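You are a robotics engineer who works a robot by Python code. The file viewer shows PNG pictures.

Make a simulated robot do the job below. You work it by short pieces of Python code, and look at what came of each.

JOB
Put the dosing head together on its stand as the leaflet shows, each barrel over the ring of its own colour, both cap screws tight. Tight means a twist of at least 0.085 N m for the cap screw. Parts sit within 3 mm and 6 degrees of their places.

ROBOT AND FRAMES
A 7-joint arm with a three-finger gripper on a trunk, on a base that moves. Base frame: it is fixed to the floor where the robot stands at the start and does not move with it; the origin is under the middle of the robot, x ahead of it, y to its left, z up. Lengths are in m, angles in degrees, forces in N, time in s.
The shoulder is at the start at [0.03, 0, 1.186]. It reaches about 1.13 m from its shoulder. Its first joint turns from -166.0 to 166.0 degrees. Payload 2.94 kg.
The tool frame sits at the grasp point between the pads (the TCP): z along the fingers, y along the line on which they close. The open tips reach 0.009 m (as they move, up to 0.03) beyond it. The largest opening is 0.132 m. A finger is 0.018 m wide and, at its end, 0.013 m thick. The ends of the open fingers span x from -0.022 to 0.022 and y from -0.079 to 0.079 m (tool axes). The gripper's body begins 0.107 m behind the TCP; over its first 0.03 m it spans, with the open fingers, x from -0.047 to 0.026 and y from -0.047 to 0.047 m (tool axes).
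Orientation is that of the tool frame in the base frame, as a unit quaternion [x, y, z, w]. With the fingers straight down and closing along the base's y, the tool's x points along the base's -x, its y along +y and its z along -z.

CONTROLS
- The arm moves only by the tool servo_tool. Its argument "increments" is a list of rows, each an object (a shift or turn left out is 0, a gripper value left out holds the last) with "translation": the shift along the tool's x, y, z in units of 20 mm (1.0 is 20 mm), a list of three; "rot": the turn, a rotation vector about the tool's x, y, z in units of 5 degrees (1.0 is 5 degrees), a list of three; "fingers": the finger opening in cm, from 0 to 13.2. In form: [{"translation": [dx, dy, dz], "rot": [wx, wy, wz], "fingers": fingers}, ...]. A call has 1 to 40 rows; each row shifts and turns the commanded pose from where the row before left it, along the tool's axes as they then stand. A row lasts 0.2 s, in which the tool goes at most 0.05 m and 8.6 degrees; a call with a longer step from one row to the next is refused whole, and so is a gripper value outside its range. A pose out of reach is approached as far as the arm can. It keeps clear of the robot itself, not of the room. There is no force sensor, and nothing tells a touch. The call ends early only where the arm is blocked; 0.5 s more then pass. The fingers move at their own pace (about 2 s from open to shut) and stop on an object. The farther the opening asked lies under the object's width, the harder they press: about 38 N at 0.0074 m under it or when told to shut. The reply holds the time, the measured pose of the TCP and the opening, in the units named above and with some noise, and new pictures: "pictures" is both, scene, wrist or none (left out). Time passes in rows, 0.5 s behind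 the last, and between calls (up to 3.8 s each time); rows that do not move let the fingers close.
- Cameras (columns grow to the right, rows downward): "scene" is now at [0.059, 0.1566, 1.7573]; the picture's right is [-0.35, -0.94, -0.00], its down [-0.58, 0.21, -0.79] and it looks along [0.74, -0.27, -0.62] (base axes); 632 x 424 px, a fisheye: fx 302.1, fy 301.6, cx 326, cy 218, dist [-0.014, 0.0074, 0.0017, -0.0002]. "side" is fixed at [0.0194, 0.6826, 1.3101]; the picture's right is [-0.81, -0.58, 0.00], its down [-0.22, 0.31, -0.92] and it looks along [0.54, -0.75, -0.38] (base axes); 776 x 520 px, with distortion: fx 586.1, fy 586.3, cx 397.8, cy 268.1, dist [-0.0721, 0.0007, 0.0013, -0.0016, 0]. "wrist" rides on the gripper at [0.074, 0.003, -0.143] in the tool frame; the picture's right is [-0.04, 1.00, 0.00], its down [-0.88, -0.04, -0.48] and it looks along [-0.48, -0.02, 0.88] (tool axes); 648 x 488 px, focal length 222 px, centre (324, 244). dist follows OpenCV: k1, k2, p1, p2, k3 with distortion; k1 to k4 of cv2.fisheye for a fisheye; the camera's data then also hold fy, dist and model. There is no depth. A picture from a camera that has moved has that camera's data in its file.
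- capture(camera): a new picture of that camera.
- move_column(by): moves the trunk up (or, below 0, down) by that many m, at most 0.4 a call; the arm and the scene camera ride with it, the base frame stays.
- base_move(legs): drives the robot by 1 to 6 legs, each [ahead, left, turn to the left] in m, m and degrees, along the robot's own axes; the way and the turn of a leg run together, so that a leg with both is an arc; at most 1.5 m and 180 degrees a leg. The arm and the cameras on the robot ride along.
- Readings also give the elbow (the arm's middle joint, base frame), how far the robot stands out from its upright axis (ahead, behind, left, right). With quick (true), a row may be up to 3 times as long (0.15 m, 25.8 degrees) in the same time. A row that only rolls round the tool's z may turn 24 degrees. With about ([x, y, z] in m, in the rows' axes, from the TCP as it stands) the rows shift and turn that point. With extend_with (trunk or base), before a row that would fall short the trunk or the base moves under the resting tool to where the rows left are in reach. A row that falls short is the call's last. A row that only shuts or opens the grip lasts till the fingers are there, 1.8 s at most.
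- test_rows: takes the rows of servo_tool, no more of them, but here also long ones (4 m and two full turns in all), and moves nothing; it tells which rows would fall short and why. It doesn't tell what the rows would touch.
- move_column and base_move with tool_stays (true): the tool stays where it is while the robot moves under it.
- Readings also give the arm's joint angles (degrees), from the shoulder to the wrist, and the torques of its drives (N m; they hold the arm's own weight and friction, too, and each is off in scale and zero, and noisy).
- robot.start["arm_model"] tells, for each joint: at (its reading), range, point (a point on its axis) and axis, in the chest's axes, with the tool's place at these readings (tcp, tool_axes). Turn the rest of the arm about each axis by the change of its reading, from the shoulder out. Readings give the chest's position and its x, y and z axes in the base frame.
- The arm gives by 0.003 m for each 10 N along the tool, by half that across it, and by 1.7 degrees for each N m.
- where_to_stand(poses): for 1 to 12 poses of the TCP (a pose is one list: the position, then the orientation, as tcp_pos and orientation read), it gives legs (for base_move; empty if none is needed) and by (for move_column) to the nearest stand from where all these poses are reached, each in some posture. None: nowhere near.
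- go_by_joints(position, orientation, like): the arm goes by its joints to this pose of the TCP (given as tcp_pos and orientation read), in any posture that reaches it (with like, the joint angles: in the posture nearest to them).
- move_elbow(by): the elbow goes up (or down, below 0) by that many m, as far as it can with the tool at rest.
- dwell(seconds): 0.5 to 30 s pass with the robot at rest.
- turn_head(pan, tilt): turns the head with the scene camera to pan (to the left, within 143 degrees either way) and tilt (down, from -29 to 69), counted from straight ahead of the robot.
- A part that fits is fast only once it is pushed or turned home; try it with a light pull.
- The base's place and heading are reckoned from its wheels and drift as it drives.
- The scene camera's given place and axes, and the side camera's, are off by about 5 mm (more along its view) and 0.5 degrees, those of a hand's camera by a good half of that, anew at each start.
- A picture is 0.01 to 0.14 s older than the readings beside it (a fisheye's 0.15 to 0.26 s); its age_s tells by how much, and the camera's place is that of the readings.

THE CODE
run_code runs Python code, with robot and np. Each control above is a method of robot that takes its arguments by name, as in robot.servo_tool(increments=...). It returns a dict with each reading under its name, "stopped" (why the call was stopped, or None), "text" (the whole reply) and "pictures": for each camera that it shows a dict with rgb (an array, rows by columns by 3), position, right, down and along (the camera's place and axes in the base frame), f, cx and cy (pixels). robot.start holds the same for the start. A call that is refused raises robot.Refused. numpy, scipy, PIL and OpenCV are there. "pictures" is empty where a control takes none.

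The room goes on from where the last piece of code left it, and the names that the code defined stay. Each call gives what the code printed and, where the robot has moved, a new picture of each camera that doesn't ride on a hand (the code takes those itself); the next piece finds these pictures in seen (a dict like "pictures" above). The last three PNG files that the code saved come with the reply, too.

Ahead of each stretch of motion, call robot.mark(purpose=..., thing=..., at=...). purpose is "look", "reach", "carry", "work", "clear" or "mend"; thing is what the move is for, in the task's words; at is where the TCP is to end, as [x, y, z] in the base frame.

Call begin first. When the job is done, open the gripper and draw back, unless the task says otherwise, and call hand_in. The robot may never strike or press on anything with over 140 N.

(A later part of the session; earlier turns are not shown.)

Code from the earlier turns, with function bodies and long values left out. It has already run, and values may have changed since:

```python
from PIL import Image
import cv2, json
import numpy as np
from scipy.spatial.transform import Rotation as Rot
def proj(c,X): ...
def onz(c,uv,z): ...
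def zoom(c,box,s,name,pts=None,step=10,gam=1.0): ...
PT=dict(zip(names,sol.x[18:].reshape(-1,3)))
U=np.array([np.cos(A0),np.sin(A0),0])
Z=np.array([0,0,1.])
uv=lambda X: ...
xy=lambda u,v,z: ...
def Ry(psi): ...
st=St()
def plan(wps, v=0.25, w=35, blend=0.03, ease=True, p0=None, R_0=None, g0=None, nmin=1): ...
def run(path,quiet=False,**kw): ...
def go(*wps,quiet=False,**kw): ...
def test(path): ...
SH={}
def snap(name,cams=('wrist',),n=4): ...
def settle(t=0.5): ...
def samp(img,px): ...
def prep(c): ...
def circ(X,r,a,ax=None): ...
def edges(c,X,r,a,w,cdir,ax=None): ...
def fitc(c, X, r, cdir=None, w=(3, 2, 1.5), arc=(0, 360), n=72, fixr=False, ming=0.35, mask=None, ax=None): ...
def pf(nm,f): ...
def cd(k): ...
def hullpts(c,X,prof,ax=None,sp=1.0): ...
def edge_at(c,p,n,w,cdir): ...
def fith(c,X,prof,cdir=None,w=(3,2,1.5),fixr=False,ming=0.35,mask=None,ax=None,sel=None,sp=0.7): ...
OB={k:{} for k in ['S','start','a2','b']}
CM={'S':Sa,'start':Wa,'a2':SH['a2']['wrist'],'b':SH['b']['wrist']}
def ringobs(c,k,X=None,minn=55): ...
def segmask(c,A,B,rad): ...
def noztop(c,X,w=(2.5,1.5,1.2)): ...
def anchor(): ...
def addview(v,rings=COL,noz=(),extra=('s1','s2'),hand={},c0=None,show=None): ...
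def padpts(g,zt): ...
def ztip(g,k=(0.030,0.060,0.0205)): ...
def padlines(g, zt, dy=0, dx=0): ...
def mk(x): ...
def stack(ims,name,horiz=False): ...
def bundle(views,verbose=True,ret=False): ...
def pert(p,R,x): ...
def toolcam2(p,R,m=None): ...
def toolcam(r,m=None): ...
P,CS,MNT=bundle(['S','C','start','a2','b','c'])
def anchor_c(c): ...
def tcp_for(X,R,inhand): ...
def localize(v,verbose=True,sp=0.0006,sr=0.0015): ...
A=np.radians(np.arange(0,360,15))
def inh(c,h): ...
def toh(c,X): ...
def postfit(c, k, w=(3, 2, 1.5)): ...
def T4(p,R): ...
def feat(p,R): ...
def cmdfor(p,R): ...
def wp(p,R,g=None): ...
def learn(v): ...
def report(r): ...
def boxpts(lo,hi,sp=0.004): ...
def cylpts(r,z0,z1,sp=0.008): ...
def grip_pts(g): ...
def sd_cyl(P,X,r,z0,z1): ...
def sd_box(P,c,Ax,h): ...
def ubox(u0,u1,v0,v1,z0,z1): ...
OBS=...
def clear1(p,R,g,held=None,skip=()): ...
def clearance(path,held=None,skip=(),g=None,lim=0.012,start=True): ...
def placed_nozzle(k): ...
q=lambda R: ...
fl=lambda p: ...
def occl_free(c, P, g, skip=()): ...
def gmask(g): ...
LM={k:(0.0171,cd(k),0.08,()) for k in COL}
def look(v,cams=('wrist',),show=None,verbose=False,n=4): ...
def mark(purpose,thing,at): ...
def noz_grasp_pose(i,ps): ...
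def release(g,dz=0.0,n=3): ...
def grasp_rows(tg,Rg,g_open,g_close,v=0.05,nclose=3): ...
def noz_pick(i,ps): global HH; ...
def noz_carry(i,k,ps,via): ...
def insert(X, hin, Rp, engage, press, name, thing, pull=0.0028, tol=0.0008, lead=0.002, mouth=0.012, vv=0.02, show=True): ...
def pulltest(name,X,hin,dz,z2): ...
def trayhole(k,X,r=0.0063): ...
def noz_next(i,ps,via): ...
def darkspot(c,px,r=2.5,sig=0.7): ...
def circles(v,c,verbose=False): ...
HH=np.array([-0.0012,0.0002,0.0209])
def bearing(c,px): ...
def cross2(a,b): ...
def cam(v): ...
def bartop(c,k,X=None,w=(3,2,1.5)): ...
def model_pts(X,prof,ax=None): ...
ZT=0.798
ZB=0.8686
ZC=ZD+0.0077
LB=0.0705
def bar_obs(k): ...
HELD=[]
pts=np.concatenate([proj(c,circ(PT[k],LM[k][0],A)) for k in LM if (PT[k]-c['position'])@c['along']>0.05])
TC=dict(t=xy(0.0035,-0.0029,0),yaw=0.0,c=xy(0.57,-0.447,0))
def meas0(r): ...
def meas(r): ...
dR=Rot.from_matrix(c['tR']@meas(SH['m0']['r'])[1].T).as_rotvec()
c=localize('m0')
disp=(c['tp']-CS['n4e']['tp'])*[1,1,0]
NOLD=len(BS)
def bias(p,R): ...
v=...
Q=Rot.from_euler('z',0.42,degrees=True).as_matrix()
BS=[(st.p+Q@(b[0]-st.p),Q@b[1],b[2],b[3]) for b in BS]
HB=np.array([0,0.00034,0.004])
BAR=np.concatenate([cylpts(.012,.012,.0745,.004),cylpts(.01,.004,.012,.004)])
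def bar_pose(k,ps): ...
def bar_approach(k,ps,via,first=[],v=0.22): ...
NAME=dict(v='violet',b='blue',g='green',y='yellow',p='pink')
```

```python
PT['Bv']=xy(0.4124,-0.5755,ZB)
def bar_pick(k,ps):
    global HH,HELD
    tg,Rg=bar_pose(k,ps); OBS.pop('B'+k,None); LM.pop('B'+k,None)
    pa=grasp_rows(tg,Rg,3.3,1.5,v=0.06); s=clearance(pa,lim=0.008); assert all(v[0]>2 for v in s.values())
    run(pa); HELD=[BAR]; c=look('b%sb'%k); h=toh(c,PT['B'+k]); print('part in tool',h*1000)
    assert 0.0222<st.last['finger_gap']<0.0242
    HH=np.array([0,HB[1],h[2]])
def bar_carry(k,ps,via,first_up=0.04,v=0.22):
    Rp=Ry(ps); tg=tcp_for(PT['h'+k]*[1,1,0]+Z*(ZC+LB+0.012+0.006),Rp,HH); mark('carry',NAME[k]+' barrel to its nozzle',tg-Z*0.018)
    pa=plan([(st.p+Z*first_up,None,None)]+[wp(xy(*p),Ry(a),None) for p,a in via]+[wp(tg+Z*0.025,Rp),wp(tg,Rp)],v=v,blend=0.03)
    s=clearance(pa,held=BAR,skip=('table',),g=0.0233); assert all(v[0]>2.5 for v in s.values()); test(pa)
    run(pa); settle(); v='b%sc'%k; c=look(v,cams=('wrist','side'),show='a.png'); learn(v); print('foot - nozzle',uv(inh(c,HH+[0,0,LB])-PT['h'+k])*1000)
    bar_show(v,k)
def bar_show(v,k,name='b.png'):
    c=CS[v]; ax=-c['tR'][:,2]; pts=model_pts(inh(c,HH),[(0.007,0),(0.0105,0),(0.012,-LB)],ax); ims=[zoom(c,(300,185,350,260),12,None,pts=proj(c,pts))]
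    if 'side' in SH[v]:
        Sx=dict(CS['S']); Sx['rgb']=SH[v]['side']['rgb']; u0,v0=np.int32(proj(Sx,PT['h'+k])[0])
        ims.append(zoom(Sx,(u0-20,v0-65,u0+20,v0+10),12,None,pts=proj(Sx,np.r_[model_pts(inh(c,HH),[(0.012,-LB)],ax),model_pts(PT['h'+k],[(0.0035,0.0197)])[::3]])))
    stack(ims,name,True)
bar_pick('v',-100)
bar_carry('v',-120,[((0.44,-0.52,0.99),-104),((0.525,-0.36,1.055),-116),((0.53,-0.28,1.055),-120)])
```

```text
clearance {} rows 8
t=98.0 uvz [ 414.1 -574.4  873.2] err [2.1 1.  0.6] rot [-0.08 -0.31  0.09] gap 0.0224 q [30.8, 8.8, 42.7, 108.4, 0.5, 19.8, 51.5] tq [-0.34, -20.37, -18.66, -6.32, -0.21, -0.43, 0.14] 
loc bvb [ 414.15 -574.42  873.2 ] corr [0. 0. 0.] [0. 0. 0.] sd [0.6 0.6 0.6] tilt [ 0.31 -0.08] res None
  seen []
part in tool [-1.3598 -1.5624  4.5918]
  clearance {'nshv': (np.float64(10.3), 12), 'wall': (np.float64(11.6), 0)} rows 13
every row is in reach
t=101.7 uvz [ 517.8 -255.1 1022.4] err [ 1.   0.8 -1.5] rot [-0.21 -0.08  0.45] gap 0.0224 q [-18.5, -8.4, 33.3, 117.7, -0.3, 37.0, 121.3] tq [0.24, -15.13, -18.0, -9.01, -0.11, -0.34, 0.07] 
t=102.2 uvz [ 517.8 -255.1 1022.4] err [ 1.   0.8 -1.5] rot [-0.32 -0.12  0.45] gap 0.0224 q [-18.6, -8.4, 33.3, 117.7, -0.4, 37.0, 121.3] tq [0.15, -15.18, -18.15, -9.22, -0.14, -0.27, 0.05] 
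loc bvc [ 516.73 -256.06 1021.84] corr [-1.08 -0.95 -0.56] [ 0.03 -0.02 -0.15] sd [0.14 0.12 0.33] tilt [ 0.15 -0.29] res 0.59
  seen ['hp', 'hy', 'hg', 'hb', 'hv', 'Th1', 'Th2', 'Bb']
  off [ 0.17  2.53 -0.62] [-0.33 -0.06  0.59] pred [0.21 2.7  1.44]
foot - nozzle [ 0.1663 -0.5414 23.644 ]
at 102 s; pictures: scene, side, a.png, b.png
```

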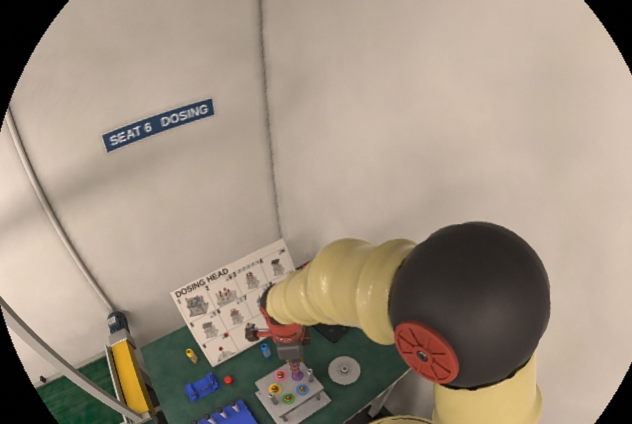

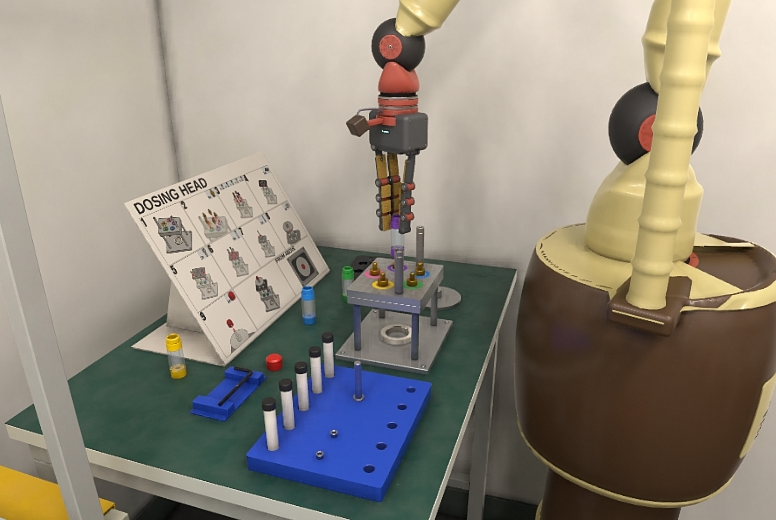

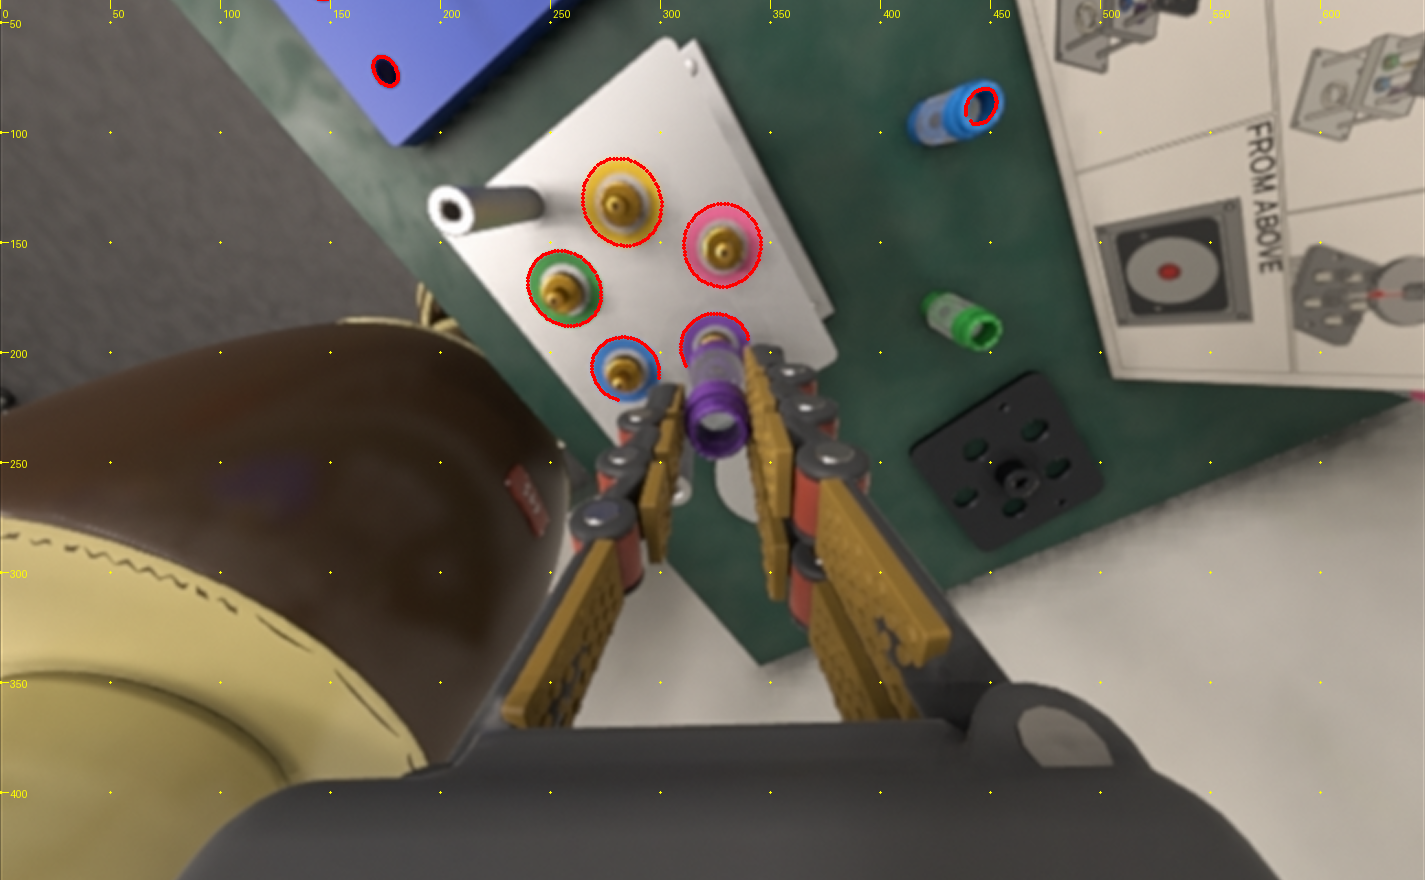

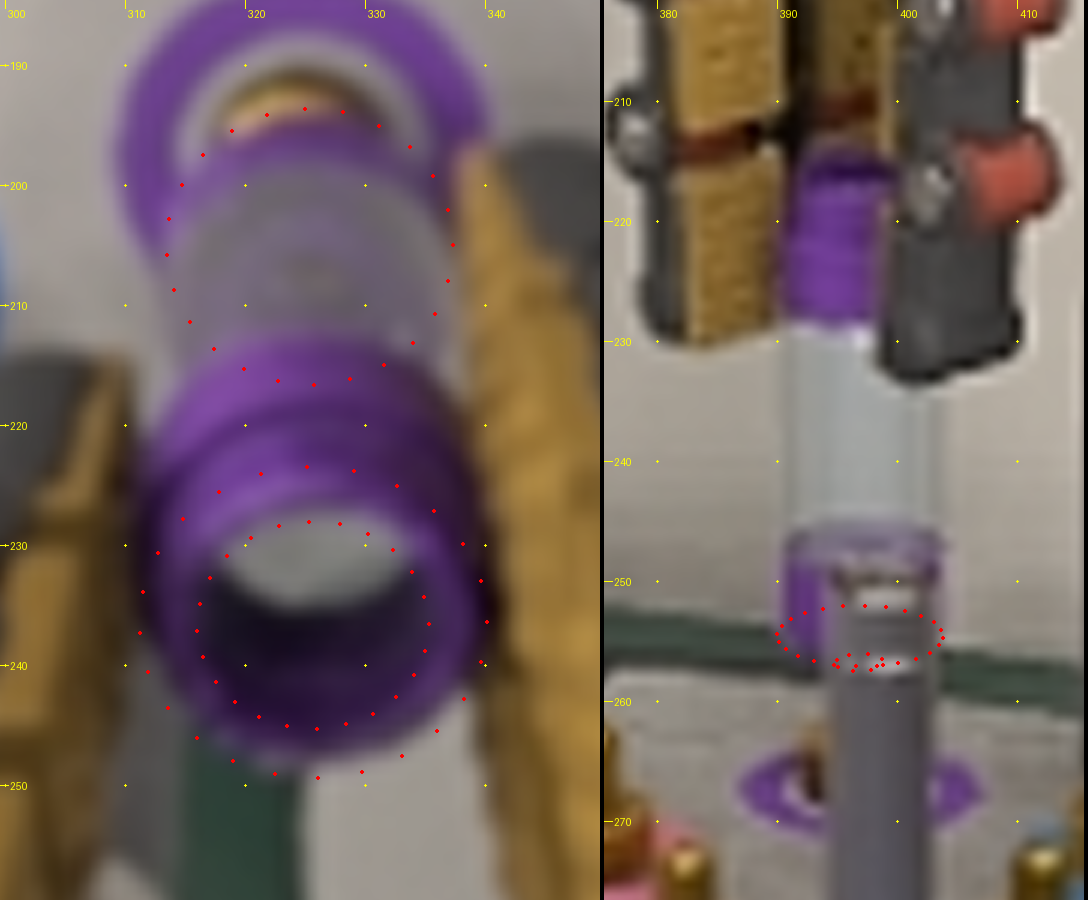

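```python
def bar_insert(k,ps,press=0.008):
    X=PT['h'+k]*[1,1,0]+Z*ZC; c=insert(X,HH+[0,0,LB],Ry(ps),0.006,press,'b%sd'%k,NAME[k]+' barrel onto its nozzle',tol=0.0018)
    snap('tmp',('side',),4); SH['b%sd3'%k]['side']=SH['tmp']['side']; bar_show('b%sd3'%k,k)
bar_insert('v',-120)
```

```text
t=103.8 uvz [ 518.8 -257.  1011.8] err [ 2.  -1.1 -0.1] rot [ 0.26 -0.02 -0.12] gap 0.0224 q [-18.2, -7.6, 34.1, 117.6, 0.5, 35.6, 120.8] tq [-0.23, -15.69, -17.77, -8.49, -0.1, 0.14, 0.11] 
loc bvd1 [ 516.68 -256.1  1011.4 ] corr [-2.11  0.9  -0.4 ] [ 0.04 -0.03 -0.08] sd [0.13 0.1  0.32] tilt [0.05 0.3 ] res 0.67
  seen ['hp', 'hy', 'hg', 'hb', 'hv', 'Th1', 'Th2', 'Bb']
part - place [-0.0111  0.1919  5.5016]
t=105.1 uvz [ 518.  -257.1 1006.1] err [ 1.3 -1.1  8.2] rot [ 0.3  -0.13 -0.12] gap 0.0224 q [-18.1, -6.9, 34.6, 117.3, 0.6, 34.8, 120.6] tq [0.79, -8.51, -11.62, -5.53, -0.16, -0.73, 0.04] 
loc bvd2 [ 516.5  -256.46 1005.78] corr [-1.54  0.61 -0.32] [ 0.02 -0.05 -0.06] sd [0.12 0.09 0.29] tilt [0.18 0.32] res 0.67
  seen ['hp', 'hy', 'hg', 'hb', 'hv', 'Th1', 'Th2', 'Bb']
pressed: part - place [-0.0279 -0.1379 -0.1265]
t=106.3 uvz [ 517.  -257.  1007.2] err [ 0.3 -1.  -1.4] rot [ 0.28 -0.37 -0.13] gap 0.0224 q [-18.2, -7.7, 34.4, 118.0, 0.5, 34.8, 120.8] tq [-0.63, -15.3, -16.92, -6.97, -0.02, 0.92, 0.08] 
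loc bvd3 [ 515.96 -256.38 1007.5 ] corr [-1.07  0.58  0.3 ] [ 0.04  0.04 -0.07] sd [0.12 0.09 0.25] tilt [0.34 0.32] res 0.7
  seen ['hp', 'hy', 'hg', 'hb', 'hv', 'Th1', 'Th2', 'Bb', 'Bg']
pulled: part - place [-0.354  -0.066   1.5953]
Traceback (most recent call last):
  File "code54", line 5, in <module>
    bar_insert('v',-120)
    ~~~~~~~~~~^^^^^^^^^^
  File "code54", line 3, in bar_insert
    X=PT['h'+k]*[1,1,0]+Z*ZC; c=insert(X,HH+[0,0,LB],Ry(ps),0.006,press,'b%sd'%k,NAME[k]+' barrel onto its nozzle',tol=0.0018)
                                ~~~~~~^^^^^^^^^^^^^^^^^^^^^^^^^^^^^^^^^^^^^^^^^^^^^^^^^^^^^^^^^^^^^^^^^^^^^^^^^^^^^^^^^^^^^^^^
  File "code35", line 16, in insert
    assert c['tp'][2]-z2<0.0007,'came loose'
           ^^^^^^^^^^^^^^^^^^^^
AssertionError: came loose
at 106 s; pictures: scene, side
```

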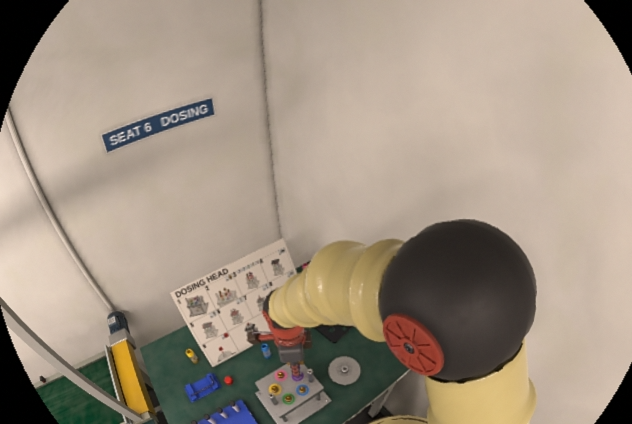

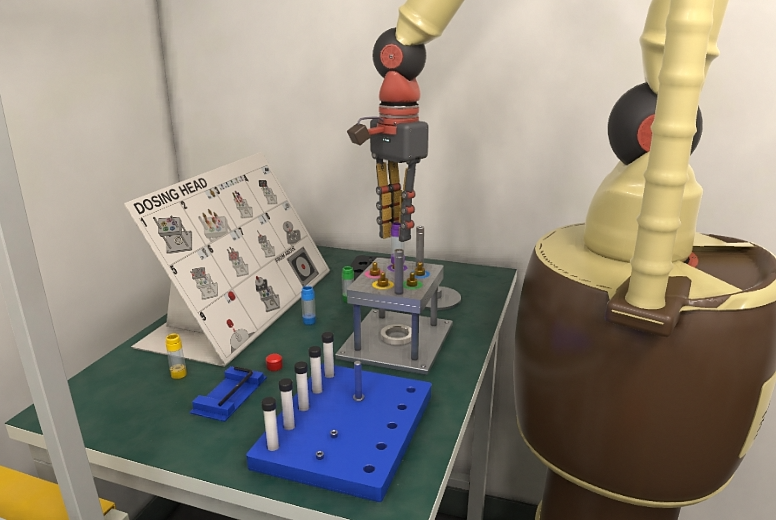

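```python
AM=robot.start['arm_model']
def fk(r):
    q_=np.array(r['joint angles']); T=np.eye(4); pts=[];axs=[]
    for i in range(7):
        p=np.array(AM['point'][i]); a=np.array(AM['axis'][i]); a=a/np.linalg.norm(a)
        pts.append(T[:3,:3]@p+T[:3,3]); axs.append(T[:3,:3]@a)
        Rj=Rot.from_rotvec(a*np.radians(q_[i]-AM['at'][i])).as_matrix(); T=T@T4(p-Rj@p,Rj)
    Ch=np.array(r['chest axes']).T; o=np.array(r['chest position'])
    return np.array(pts)@Ch.T+o,np.array(axs)@Ch.T,Ch@(T[:3,:3]@np.array(AM['tcp'])+T[:3,3])+o
def force(r,r0,dz=0.04):
    # outside force on the tool (u,v,z), from the change of drive torques since the free reading r0
    P,Ax,t=fk(r); J=np.cross(Ax,(t-Z*dz)-P); dt=np.array(r['joint torques'])-np.array(r0['joint torques']); w=1/np.array([.5,.6,.5,.4,.12,.12,9])
    F=-np.linalg.lstsq(J*w[:,None],dt*w,rcond=None)[0]; return np.round(uv(F),1)
for v in ['bvd1','bvd2','bvd3']: print(v,force(SH[v]['r'],SH['bvc']['r'],0.07))
for v in ['i','j','k','l']: print(v,force(SH[v]['r'],SH['h']['r']))
for a,b in [('n2d','n2c'),('n3d','n3c'),('n5d','n5c'),('n4d','n4c')]: print(a,[force(SH[a+s]['r'],SH[b]['r']) for s in '123'])
X=PT['hv']*[1,1,0]+Z*ZC; hin=HH+[0,0,LB]
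go((st.p-Z*0.019+U*0.0005,None,None),v=0.02)
c=look('bve'); print('part - place',uv(inh(c,hin)-X)*1000,force(st.last,SH['bvc']['r'],0.07))
ims=[zoom(cam(v),(300,185,350,260),9,None,pts=proj(CS[v],model_pts(inh(CS[v],HH),[(0.007,0),(0.010,0)],-CS[v]['tR'][:,2]))) for v in ['bvc','bvd2','bve']]; stack(ims,'a.png',True)
```

```text
bvd1 [ 1.3 -0.3 -0.9]
bvd2 [-1.5  0.4 17.6]
bvd3 [ 3.6 -0.8 -1.3]
i [-1.4  1.3  9.5]
j [-1.6  1.7 13.4]
k [-3.1  1.8 20.8]
l [ 1.8 -0.1 -7.8]
n2d [array([-1.9,  1.9,  4.6]), array([-5.5,  3.4, 16.5]), array([-0.5,  1.2, -5.2])]
n3d [array([-1.3,  0.2,  3.9]), array([-6.5,  3.3, 21.2]), array([-1.8,  1.5, -3.1])]
n5d [array([1.6, 2.6, 3.7]), array([-1.4,  1.1, 18.4]), array([ 1.9,  2.6, -1.7])]
n4d [array([-0.3,  0.7,  4. ]), array([-3.8,  5.5, 16.2]), array([ 1.2,  3. , -5. ])]
t=107.9 uvz [ 517.1 -256.3 1006.5] err [-0.1 -0.3 16.9] rot [ 0.48 -0.31 -0.04] gap 0.0227 q [-18.1, -6.5, 34.6, 116.9, 0.8, 34.7, 120.4] tq [0.09, -2.34, -5.2, -2.31, -0.22, -1.81, 0.14] 
loc bve [ 517.16 -256.13 1005.37] corr [ 0.02  0.13 -1.13] [-0.06 -0.01 -0.13] sd [0.12 0.09 0.26] tilt [0.32 0.42] res 0.52
  seen ['hp', 'hy', 'hg', 'hb', 'hv', 'Th1', 'Th2', 'Bb', 'Bg']
part - place [ 0.8141  0.322  -0.5324] [-4.8  0.2 36.4]
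at 108 s; pictures: scene, side, a.png
```

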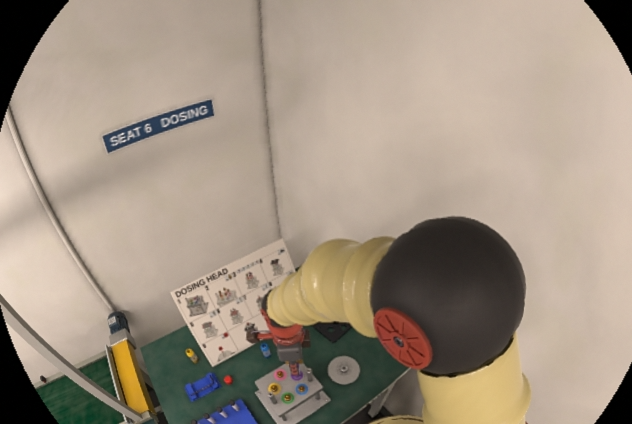

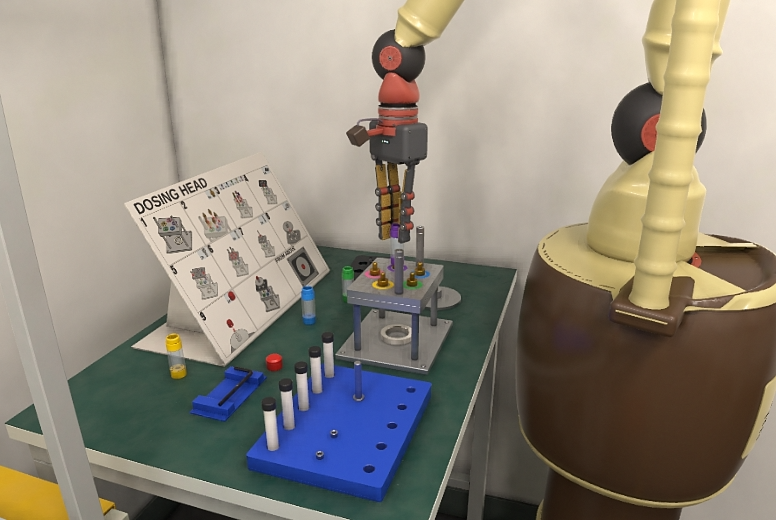

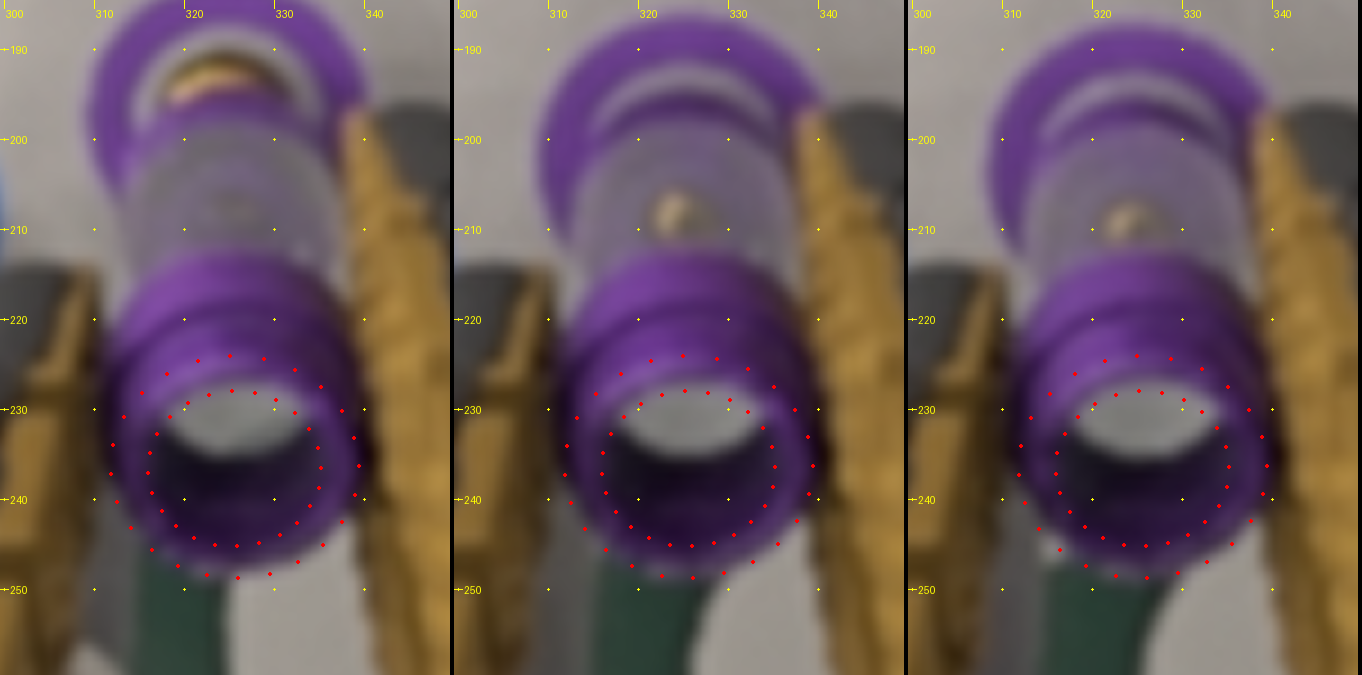

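```python
z2=CS['bve']['tp'][2]
go((st.p+Z*0.0195,None,None),v=0.03)
c=look('bvf'); print('part - place',uv(inh(c,hin)-X)*1000,force(st.last,SH['bvc']['r'],0.07))
def leafrect(c,name,box=(0,1,0,1),s=3.6):
    o=PT['lf4']; ex=PT['lf3']-PT['lf4']; ey=PT['lf1']-PT['lf4']; W_,H_=np.linalg.norm(ex)*1000*s,np.linalg.norm(ey)*1000*s
    a=np.linspace(box[0],box[1],int(W_*(box[1]-box[0]))); b=np.linspace(box[2],box[3],int(H_*(box[3]-box[2]))); Pp=o+a[None,:,None]*ex+b[:,None,None]*ey
    px=proj(c,Pp.reshape(-1,3)).reshape(len(b),len(a),2).astype(np.float32); im=cv2.remap(c['rgb'],px[...,0],px[...,1],cv2.INTER_CUBIC)
    if name: Image.fromarray(im).save(name)
    return im
leafrect(cam('bvf'),'a.png'); leafrect(cam('n5c'),'b.png')
```

```text
t=109.5 uvz [ 517.6 -254.9 1011.3] err [0.3 1.1 2.2] rot [ 0.45 -0.18 -0.05] gap 0.0227 q [-18.1, -7.7, 34.2, 117.8, 0.8, 35.3, 120.4] tq [0.65, -14.92, -17.36, -7.84, -0.14, 0.51, 0.03] 
loc bvf [ 516.62 -256.09 1009.77] corr [-0.94 -1.16 -1.53] [-0.04 -0.06 -0.13] sd [0.13 0.1  0.32] tilt [0.26 0.4 ] res 0.67
  seen ['hp', 'hy', 'hg', 'hb', 'hv', 'Th1', 'Th2', 'Bb']
part - place [0.1983 0.3463 3.8657] [ 2.3  0.3 -0.7]
at 109 s; pictures: scene, side, a.png, b.png
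```

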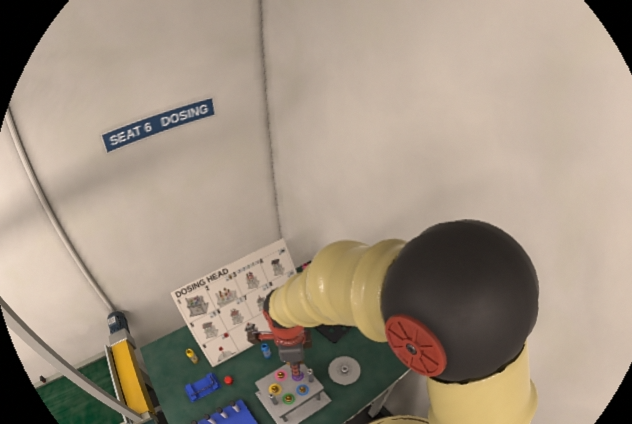

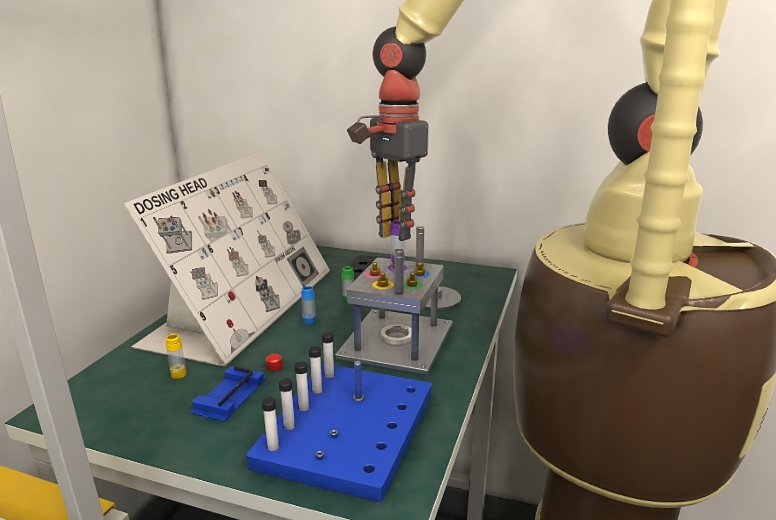

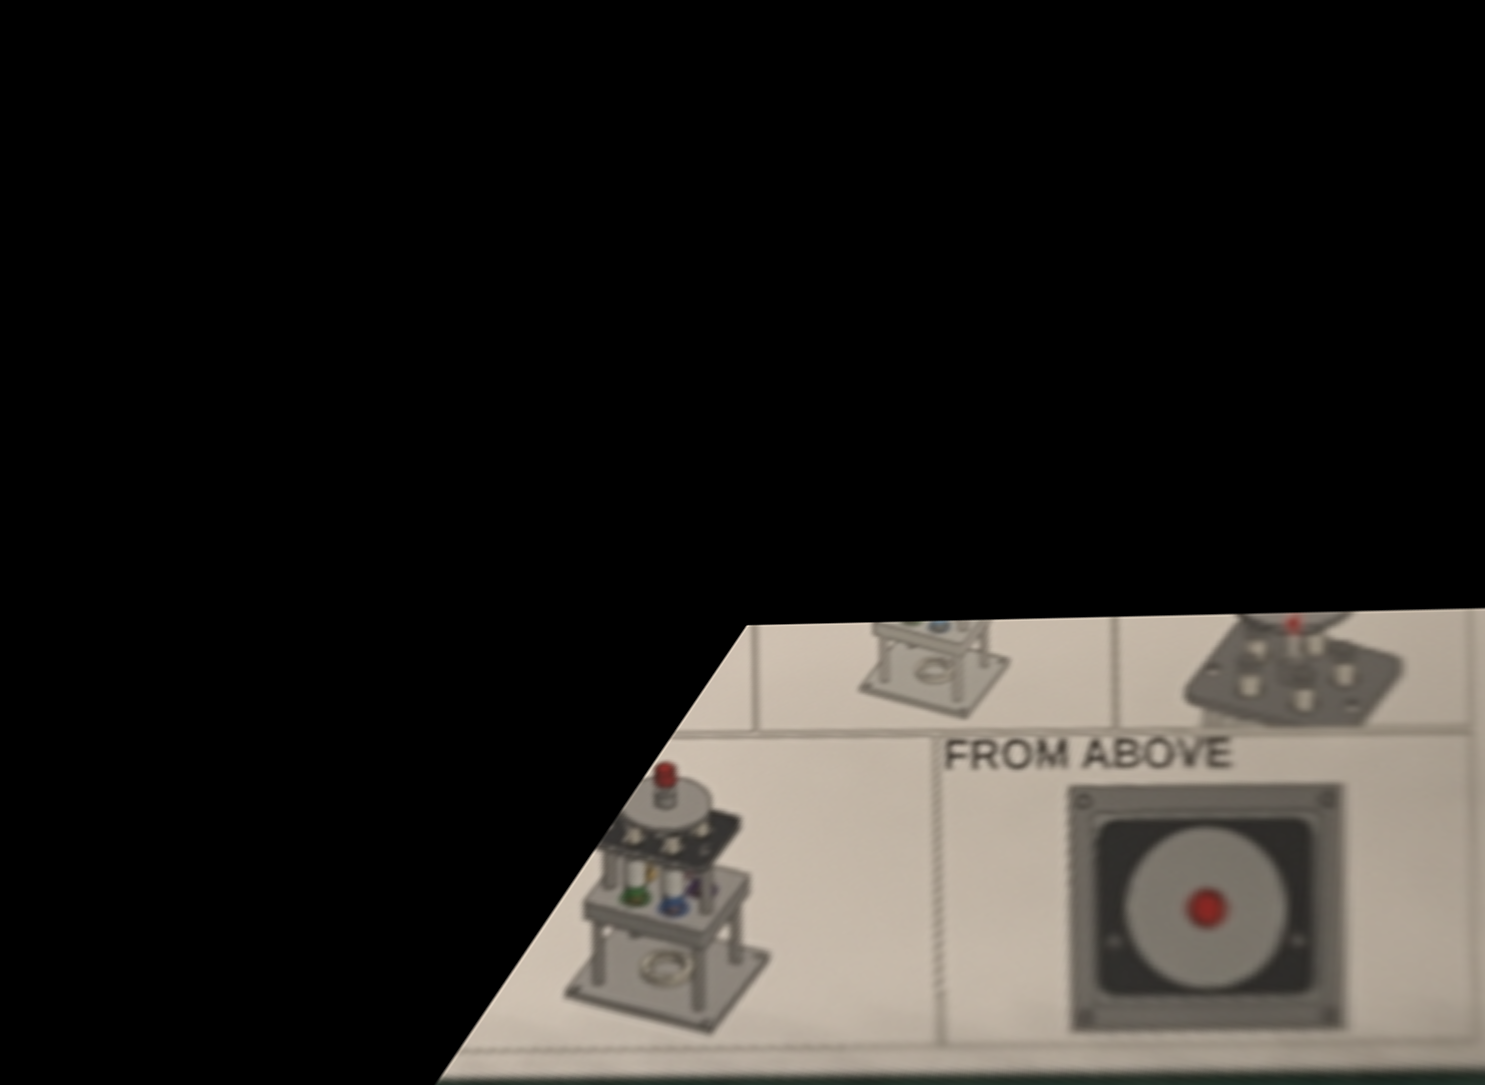

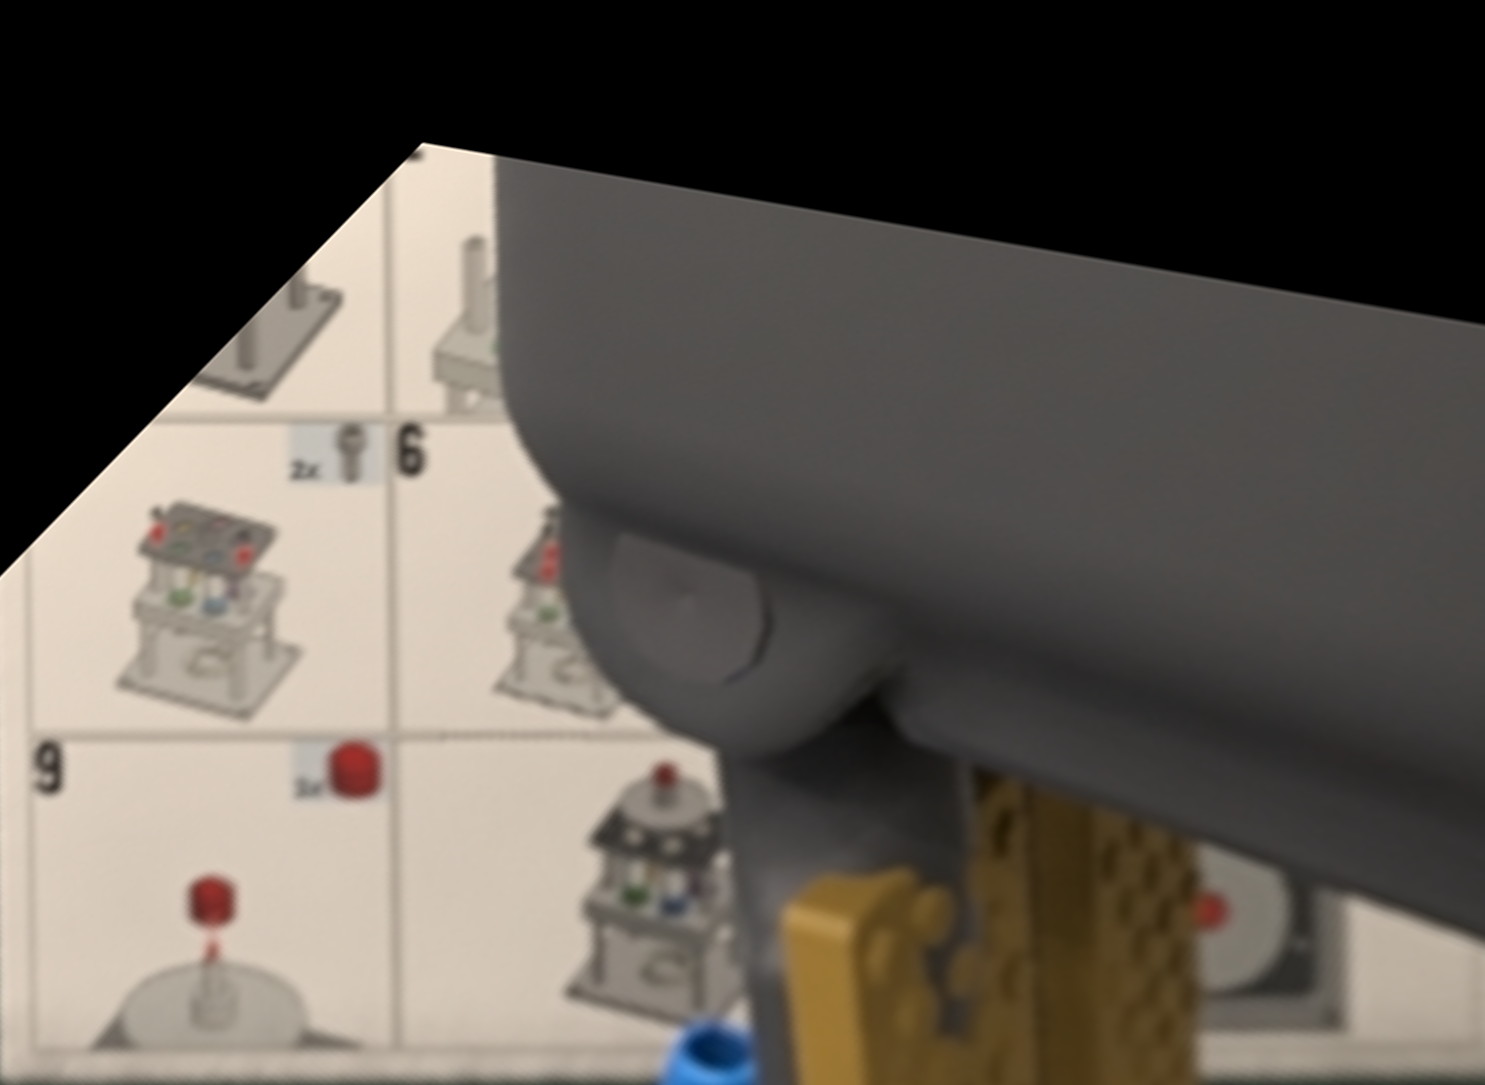

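```python
mark('work','violet barrel onto its seat',CS['bvd2']['tp'])
go((st.p-Z*0.006,None,None),v=0.02)
c=look('bvg'); print('part - place',uv(inh(c,hin)-X)*1000,force(st.last,SH['bvc']['r'],0.07))
mark('clear','violet barrel',st.p+Z*0.04)
release(2.9,0.002,2); HELD=[]; OBS.update(bar_obs('hv'))
def bar_approach(k,ps,via,first=[],v=0.22):
    tg,Rg=bar_pose(k,ps)
    pa=plan(first+[wp(xy(*p),Ry(a),3.4) for p,a in via]+[wp(tg+Z*0.075,Rg,3.6),wp(tg+Z*0.03,Rg,3.6)],v=v,blend=0.03)
    s=clearance(pa,skip=('deck',)); assert all(v[0]>1.5 for v in s.values()); test(pa)
    mark('reach',NAME[k]+' barrel',tg); run(pa); settle(); v='b%sa'%k
    own=LM.pop('B'+k); c=look(v,show='c.png'); learn(v)
    f=fitc(c,PT['B'+k],0.01,None,w=(2.5,1.5,1.2),arc=(-110+ps,110+ps)); pf('rim',f)
    f2=fith(c,PT['B'+k],[(0.0098,0),(0.0115,-0.008),(0.0115,-LB+0.001)],None,w=(2.5,1.5,1.2)); pf('outline',f2)
    print('moved by',uv(f['X']-PT['B'+k])*1000,uv(f2['X']-PT['B'+k])*1000); PT['B'+k]=(f['X']+f2['X'])/2; print('part in tool',toh(c,PT['B'+k])*1000)
    zoom(c,(290,175,360,245),12,'b.png',pts=proj(c,model_pts(PT['B'+k],[(0.007,0),(0.010,0),(0.0115,-0.0705)])))
bar_approach('b',-70,[((0.60,-0.245,1.04),-102)],first=[(st.p+Z*0.042,None,2.9)])
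```

```text
t=110.4 uvz [ 517.4 -256.5 1005.5] err [ 0.1 -0.5  2.4] rot [ 0.53 -0.41 -0.05] gap 0.0227 q [-18.0, -7.3, 34.6, 117.7, 1.0, 34.5, 120.1] tq [0.63, -13.75, -15.63, -6.9, -0.26, 0.53, 0.09] 
loc bvg [ 516.48 -256.29 1005.45] corr [-0.89  0.26 -0.05] [ 0.02  0.03 -0.11] sd [0.12 0.09 0.25] tilt [0.38 0.55] res 0.57
  seen ['hp', 'hy', 'hg', 'hb', 'hv', 'Th1', 'Th2', 'Bb', 'Bg']
part - place [ 0.2125  0.3288 -0.4483] [2.4 0.7 2.9]
  clearance {'bhv': (np.float64(1.6), 1), 'bnhv': (np.float64(3.0), 1), 'Bb': (np.float64(7.3), 11)} rows 12
every row is in reach
t=114.3 uvz [ 683.2 -235.4  902.3] err [-1.3  1.5 -0.3] rot [ 0.   -0.16 -0.02] gap 0.0355 q [-20.1, 20.4, 34.1, 91.7, 0.1, 33.4, 72.9] tq [-0.28, -26.81, -21.54, -8.8, -0.17, -0.36, 0.15] 
t=114.8 uvz [ 683.5 -235.4  902.2] err [-1.1  1.5 -0.4] rot [ 0.   -0.16 -0.02] gap 0.0355 q [-20.1, 20.4, 34.1, 91.7, 0.1, 33.4, 72.9] tq [0.0, -27.52, -21.5, -8.62, -0.11, -0.27, 0.11] 
loc bba [ 683.83 -235.89  902.34] corr [ 0.37 -0.49  0.14] [ 0.02  0.01 -0.01] sd [0.38 0.24 0.4 ] tilt [0.16 0.03] res 0.93
  seen ['hp', 'hv', 'dtop']
  off [-1.35  3.58  0.7 ] [-0.01 -0.06  0.32] pred [-0.65  2.57  0.96]
rim [ 684.72 -236.49  868.6 ] r=10.18 rms=0.26 n=37 px=[325.75 222.22]
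outline [ 684.67 -236.39  868.6 ] r=10.32 rms=0.21 n=145 px=[325.74 222.1 ]
moved by [-0.1345  0.3089  0.    ] [-0.1792  0.4119  0.    ]
part in tool [-0.7932  0.5321 33.7436]
at 115 s; pictures: scene, side, c.png, b.png
```

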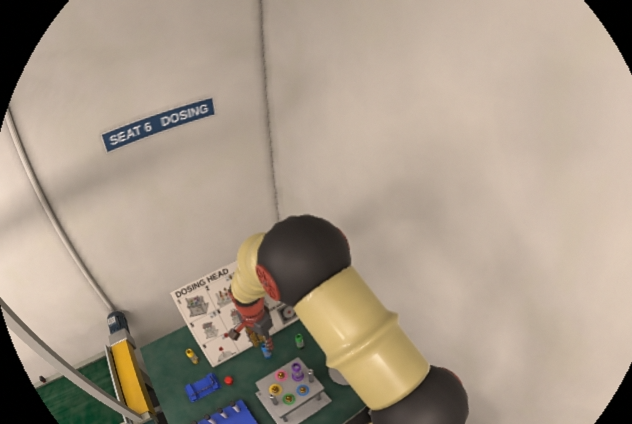

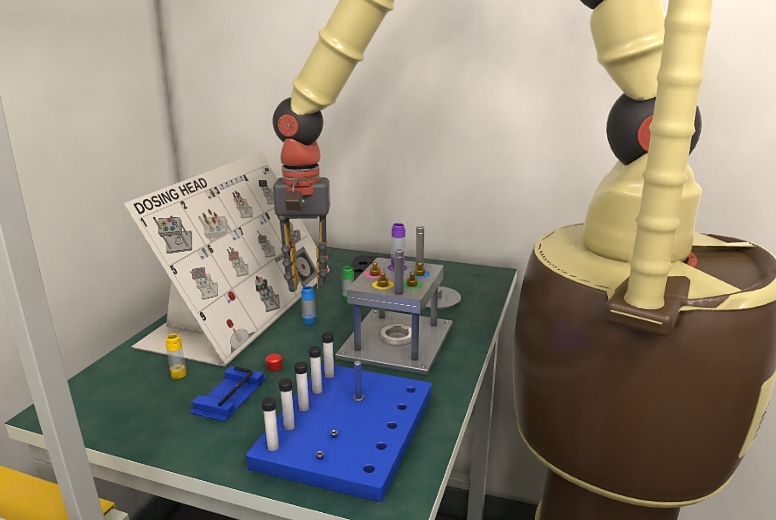

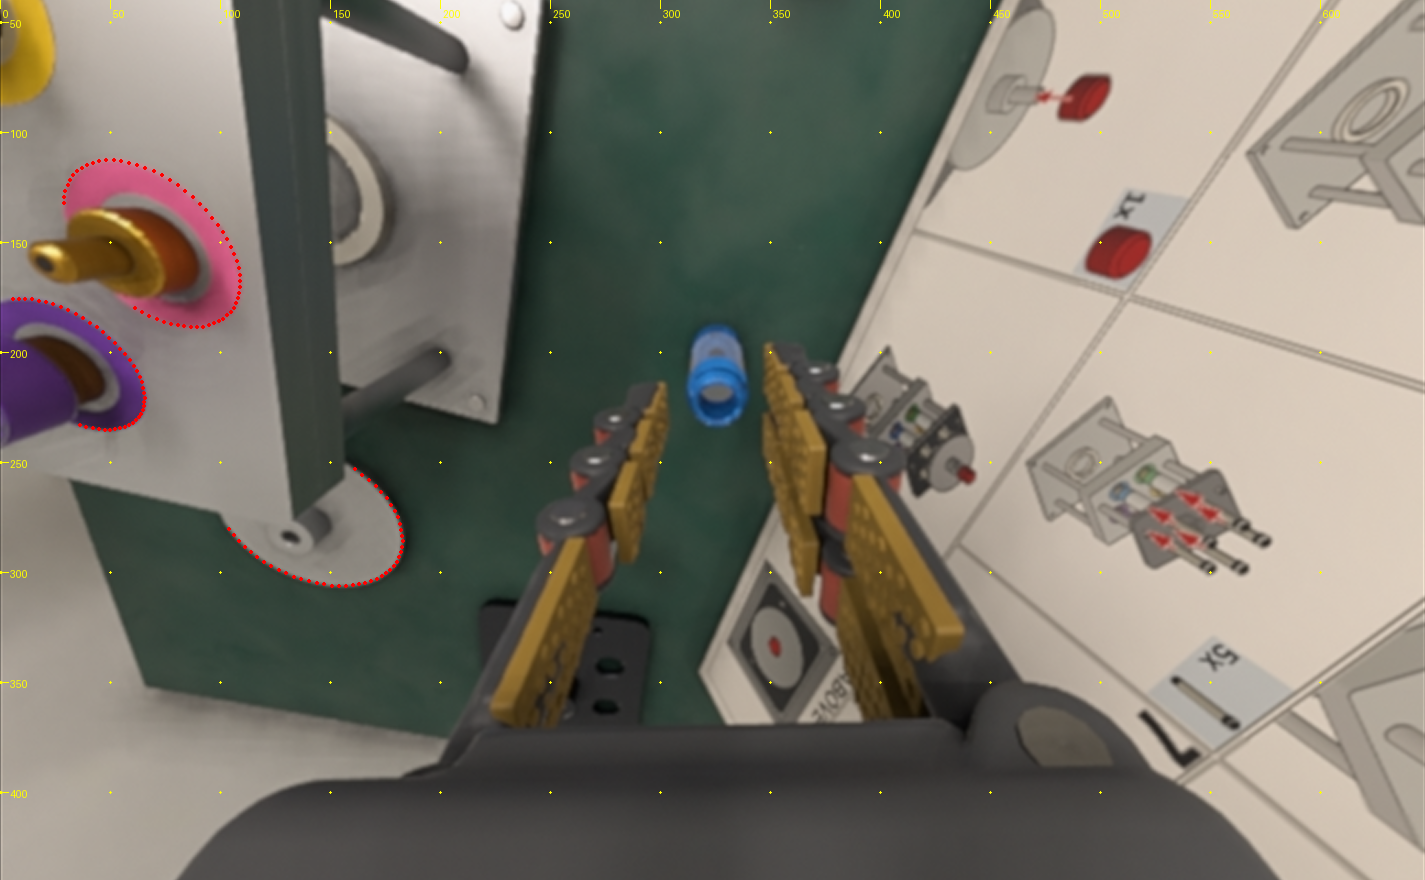

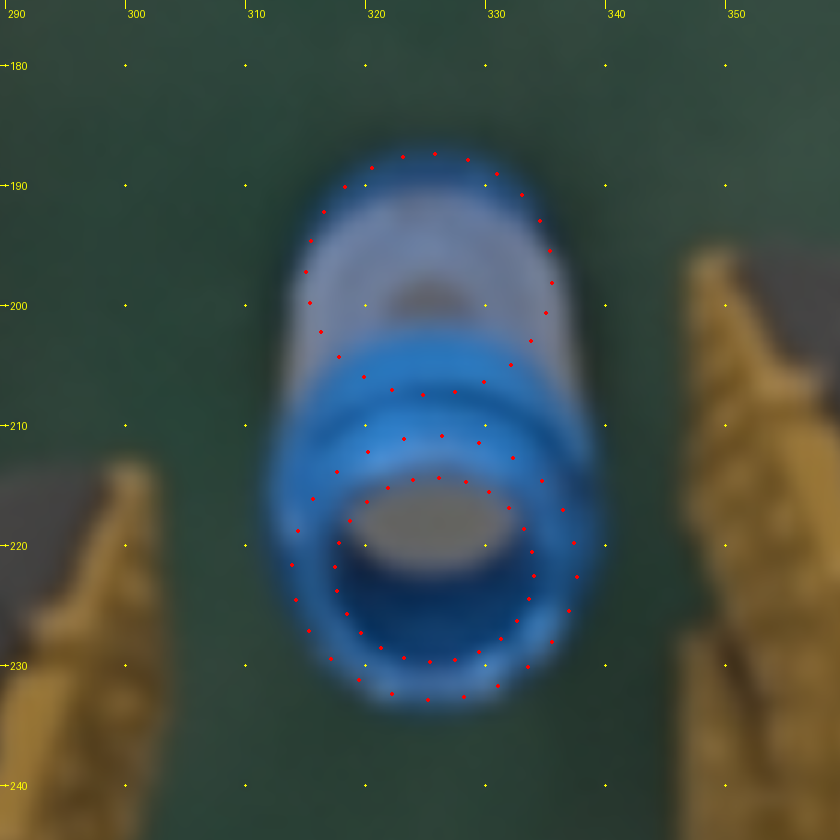

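```python
c=cam('bba')
zoom(c,(0,100,120,245),8,'a.png',pts=proj(c,np.r_[model_pts(PT['hp'],[(0.009,0),(0.009,0.0077),(0.0035,0.0197)]),model_pts(PT['hv'],[(0.009,0),(0.0115,0.0085)])]))
leafrect(c,'b.png',(0,0.75,0.2,1),s=4.5)
```

```text
at 115 s; pictures: a.png, b.png
```

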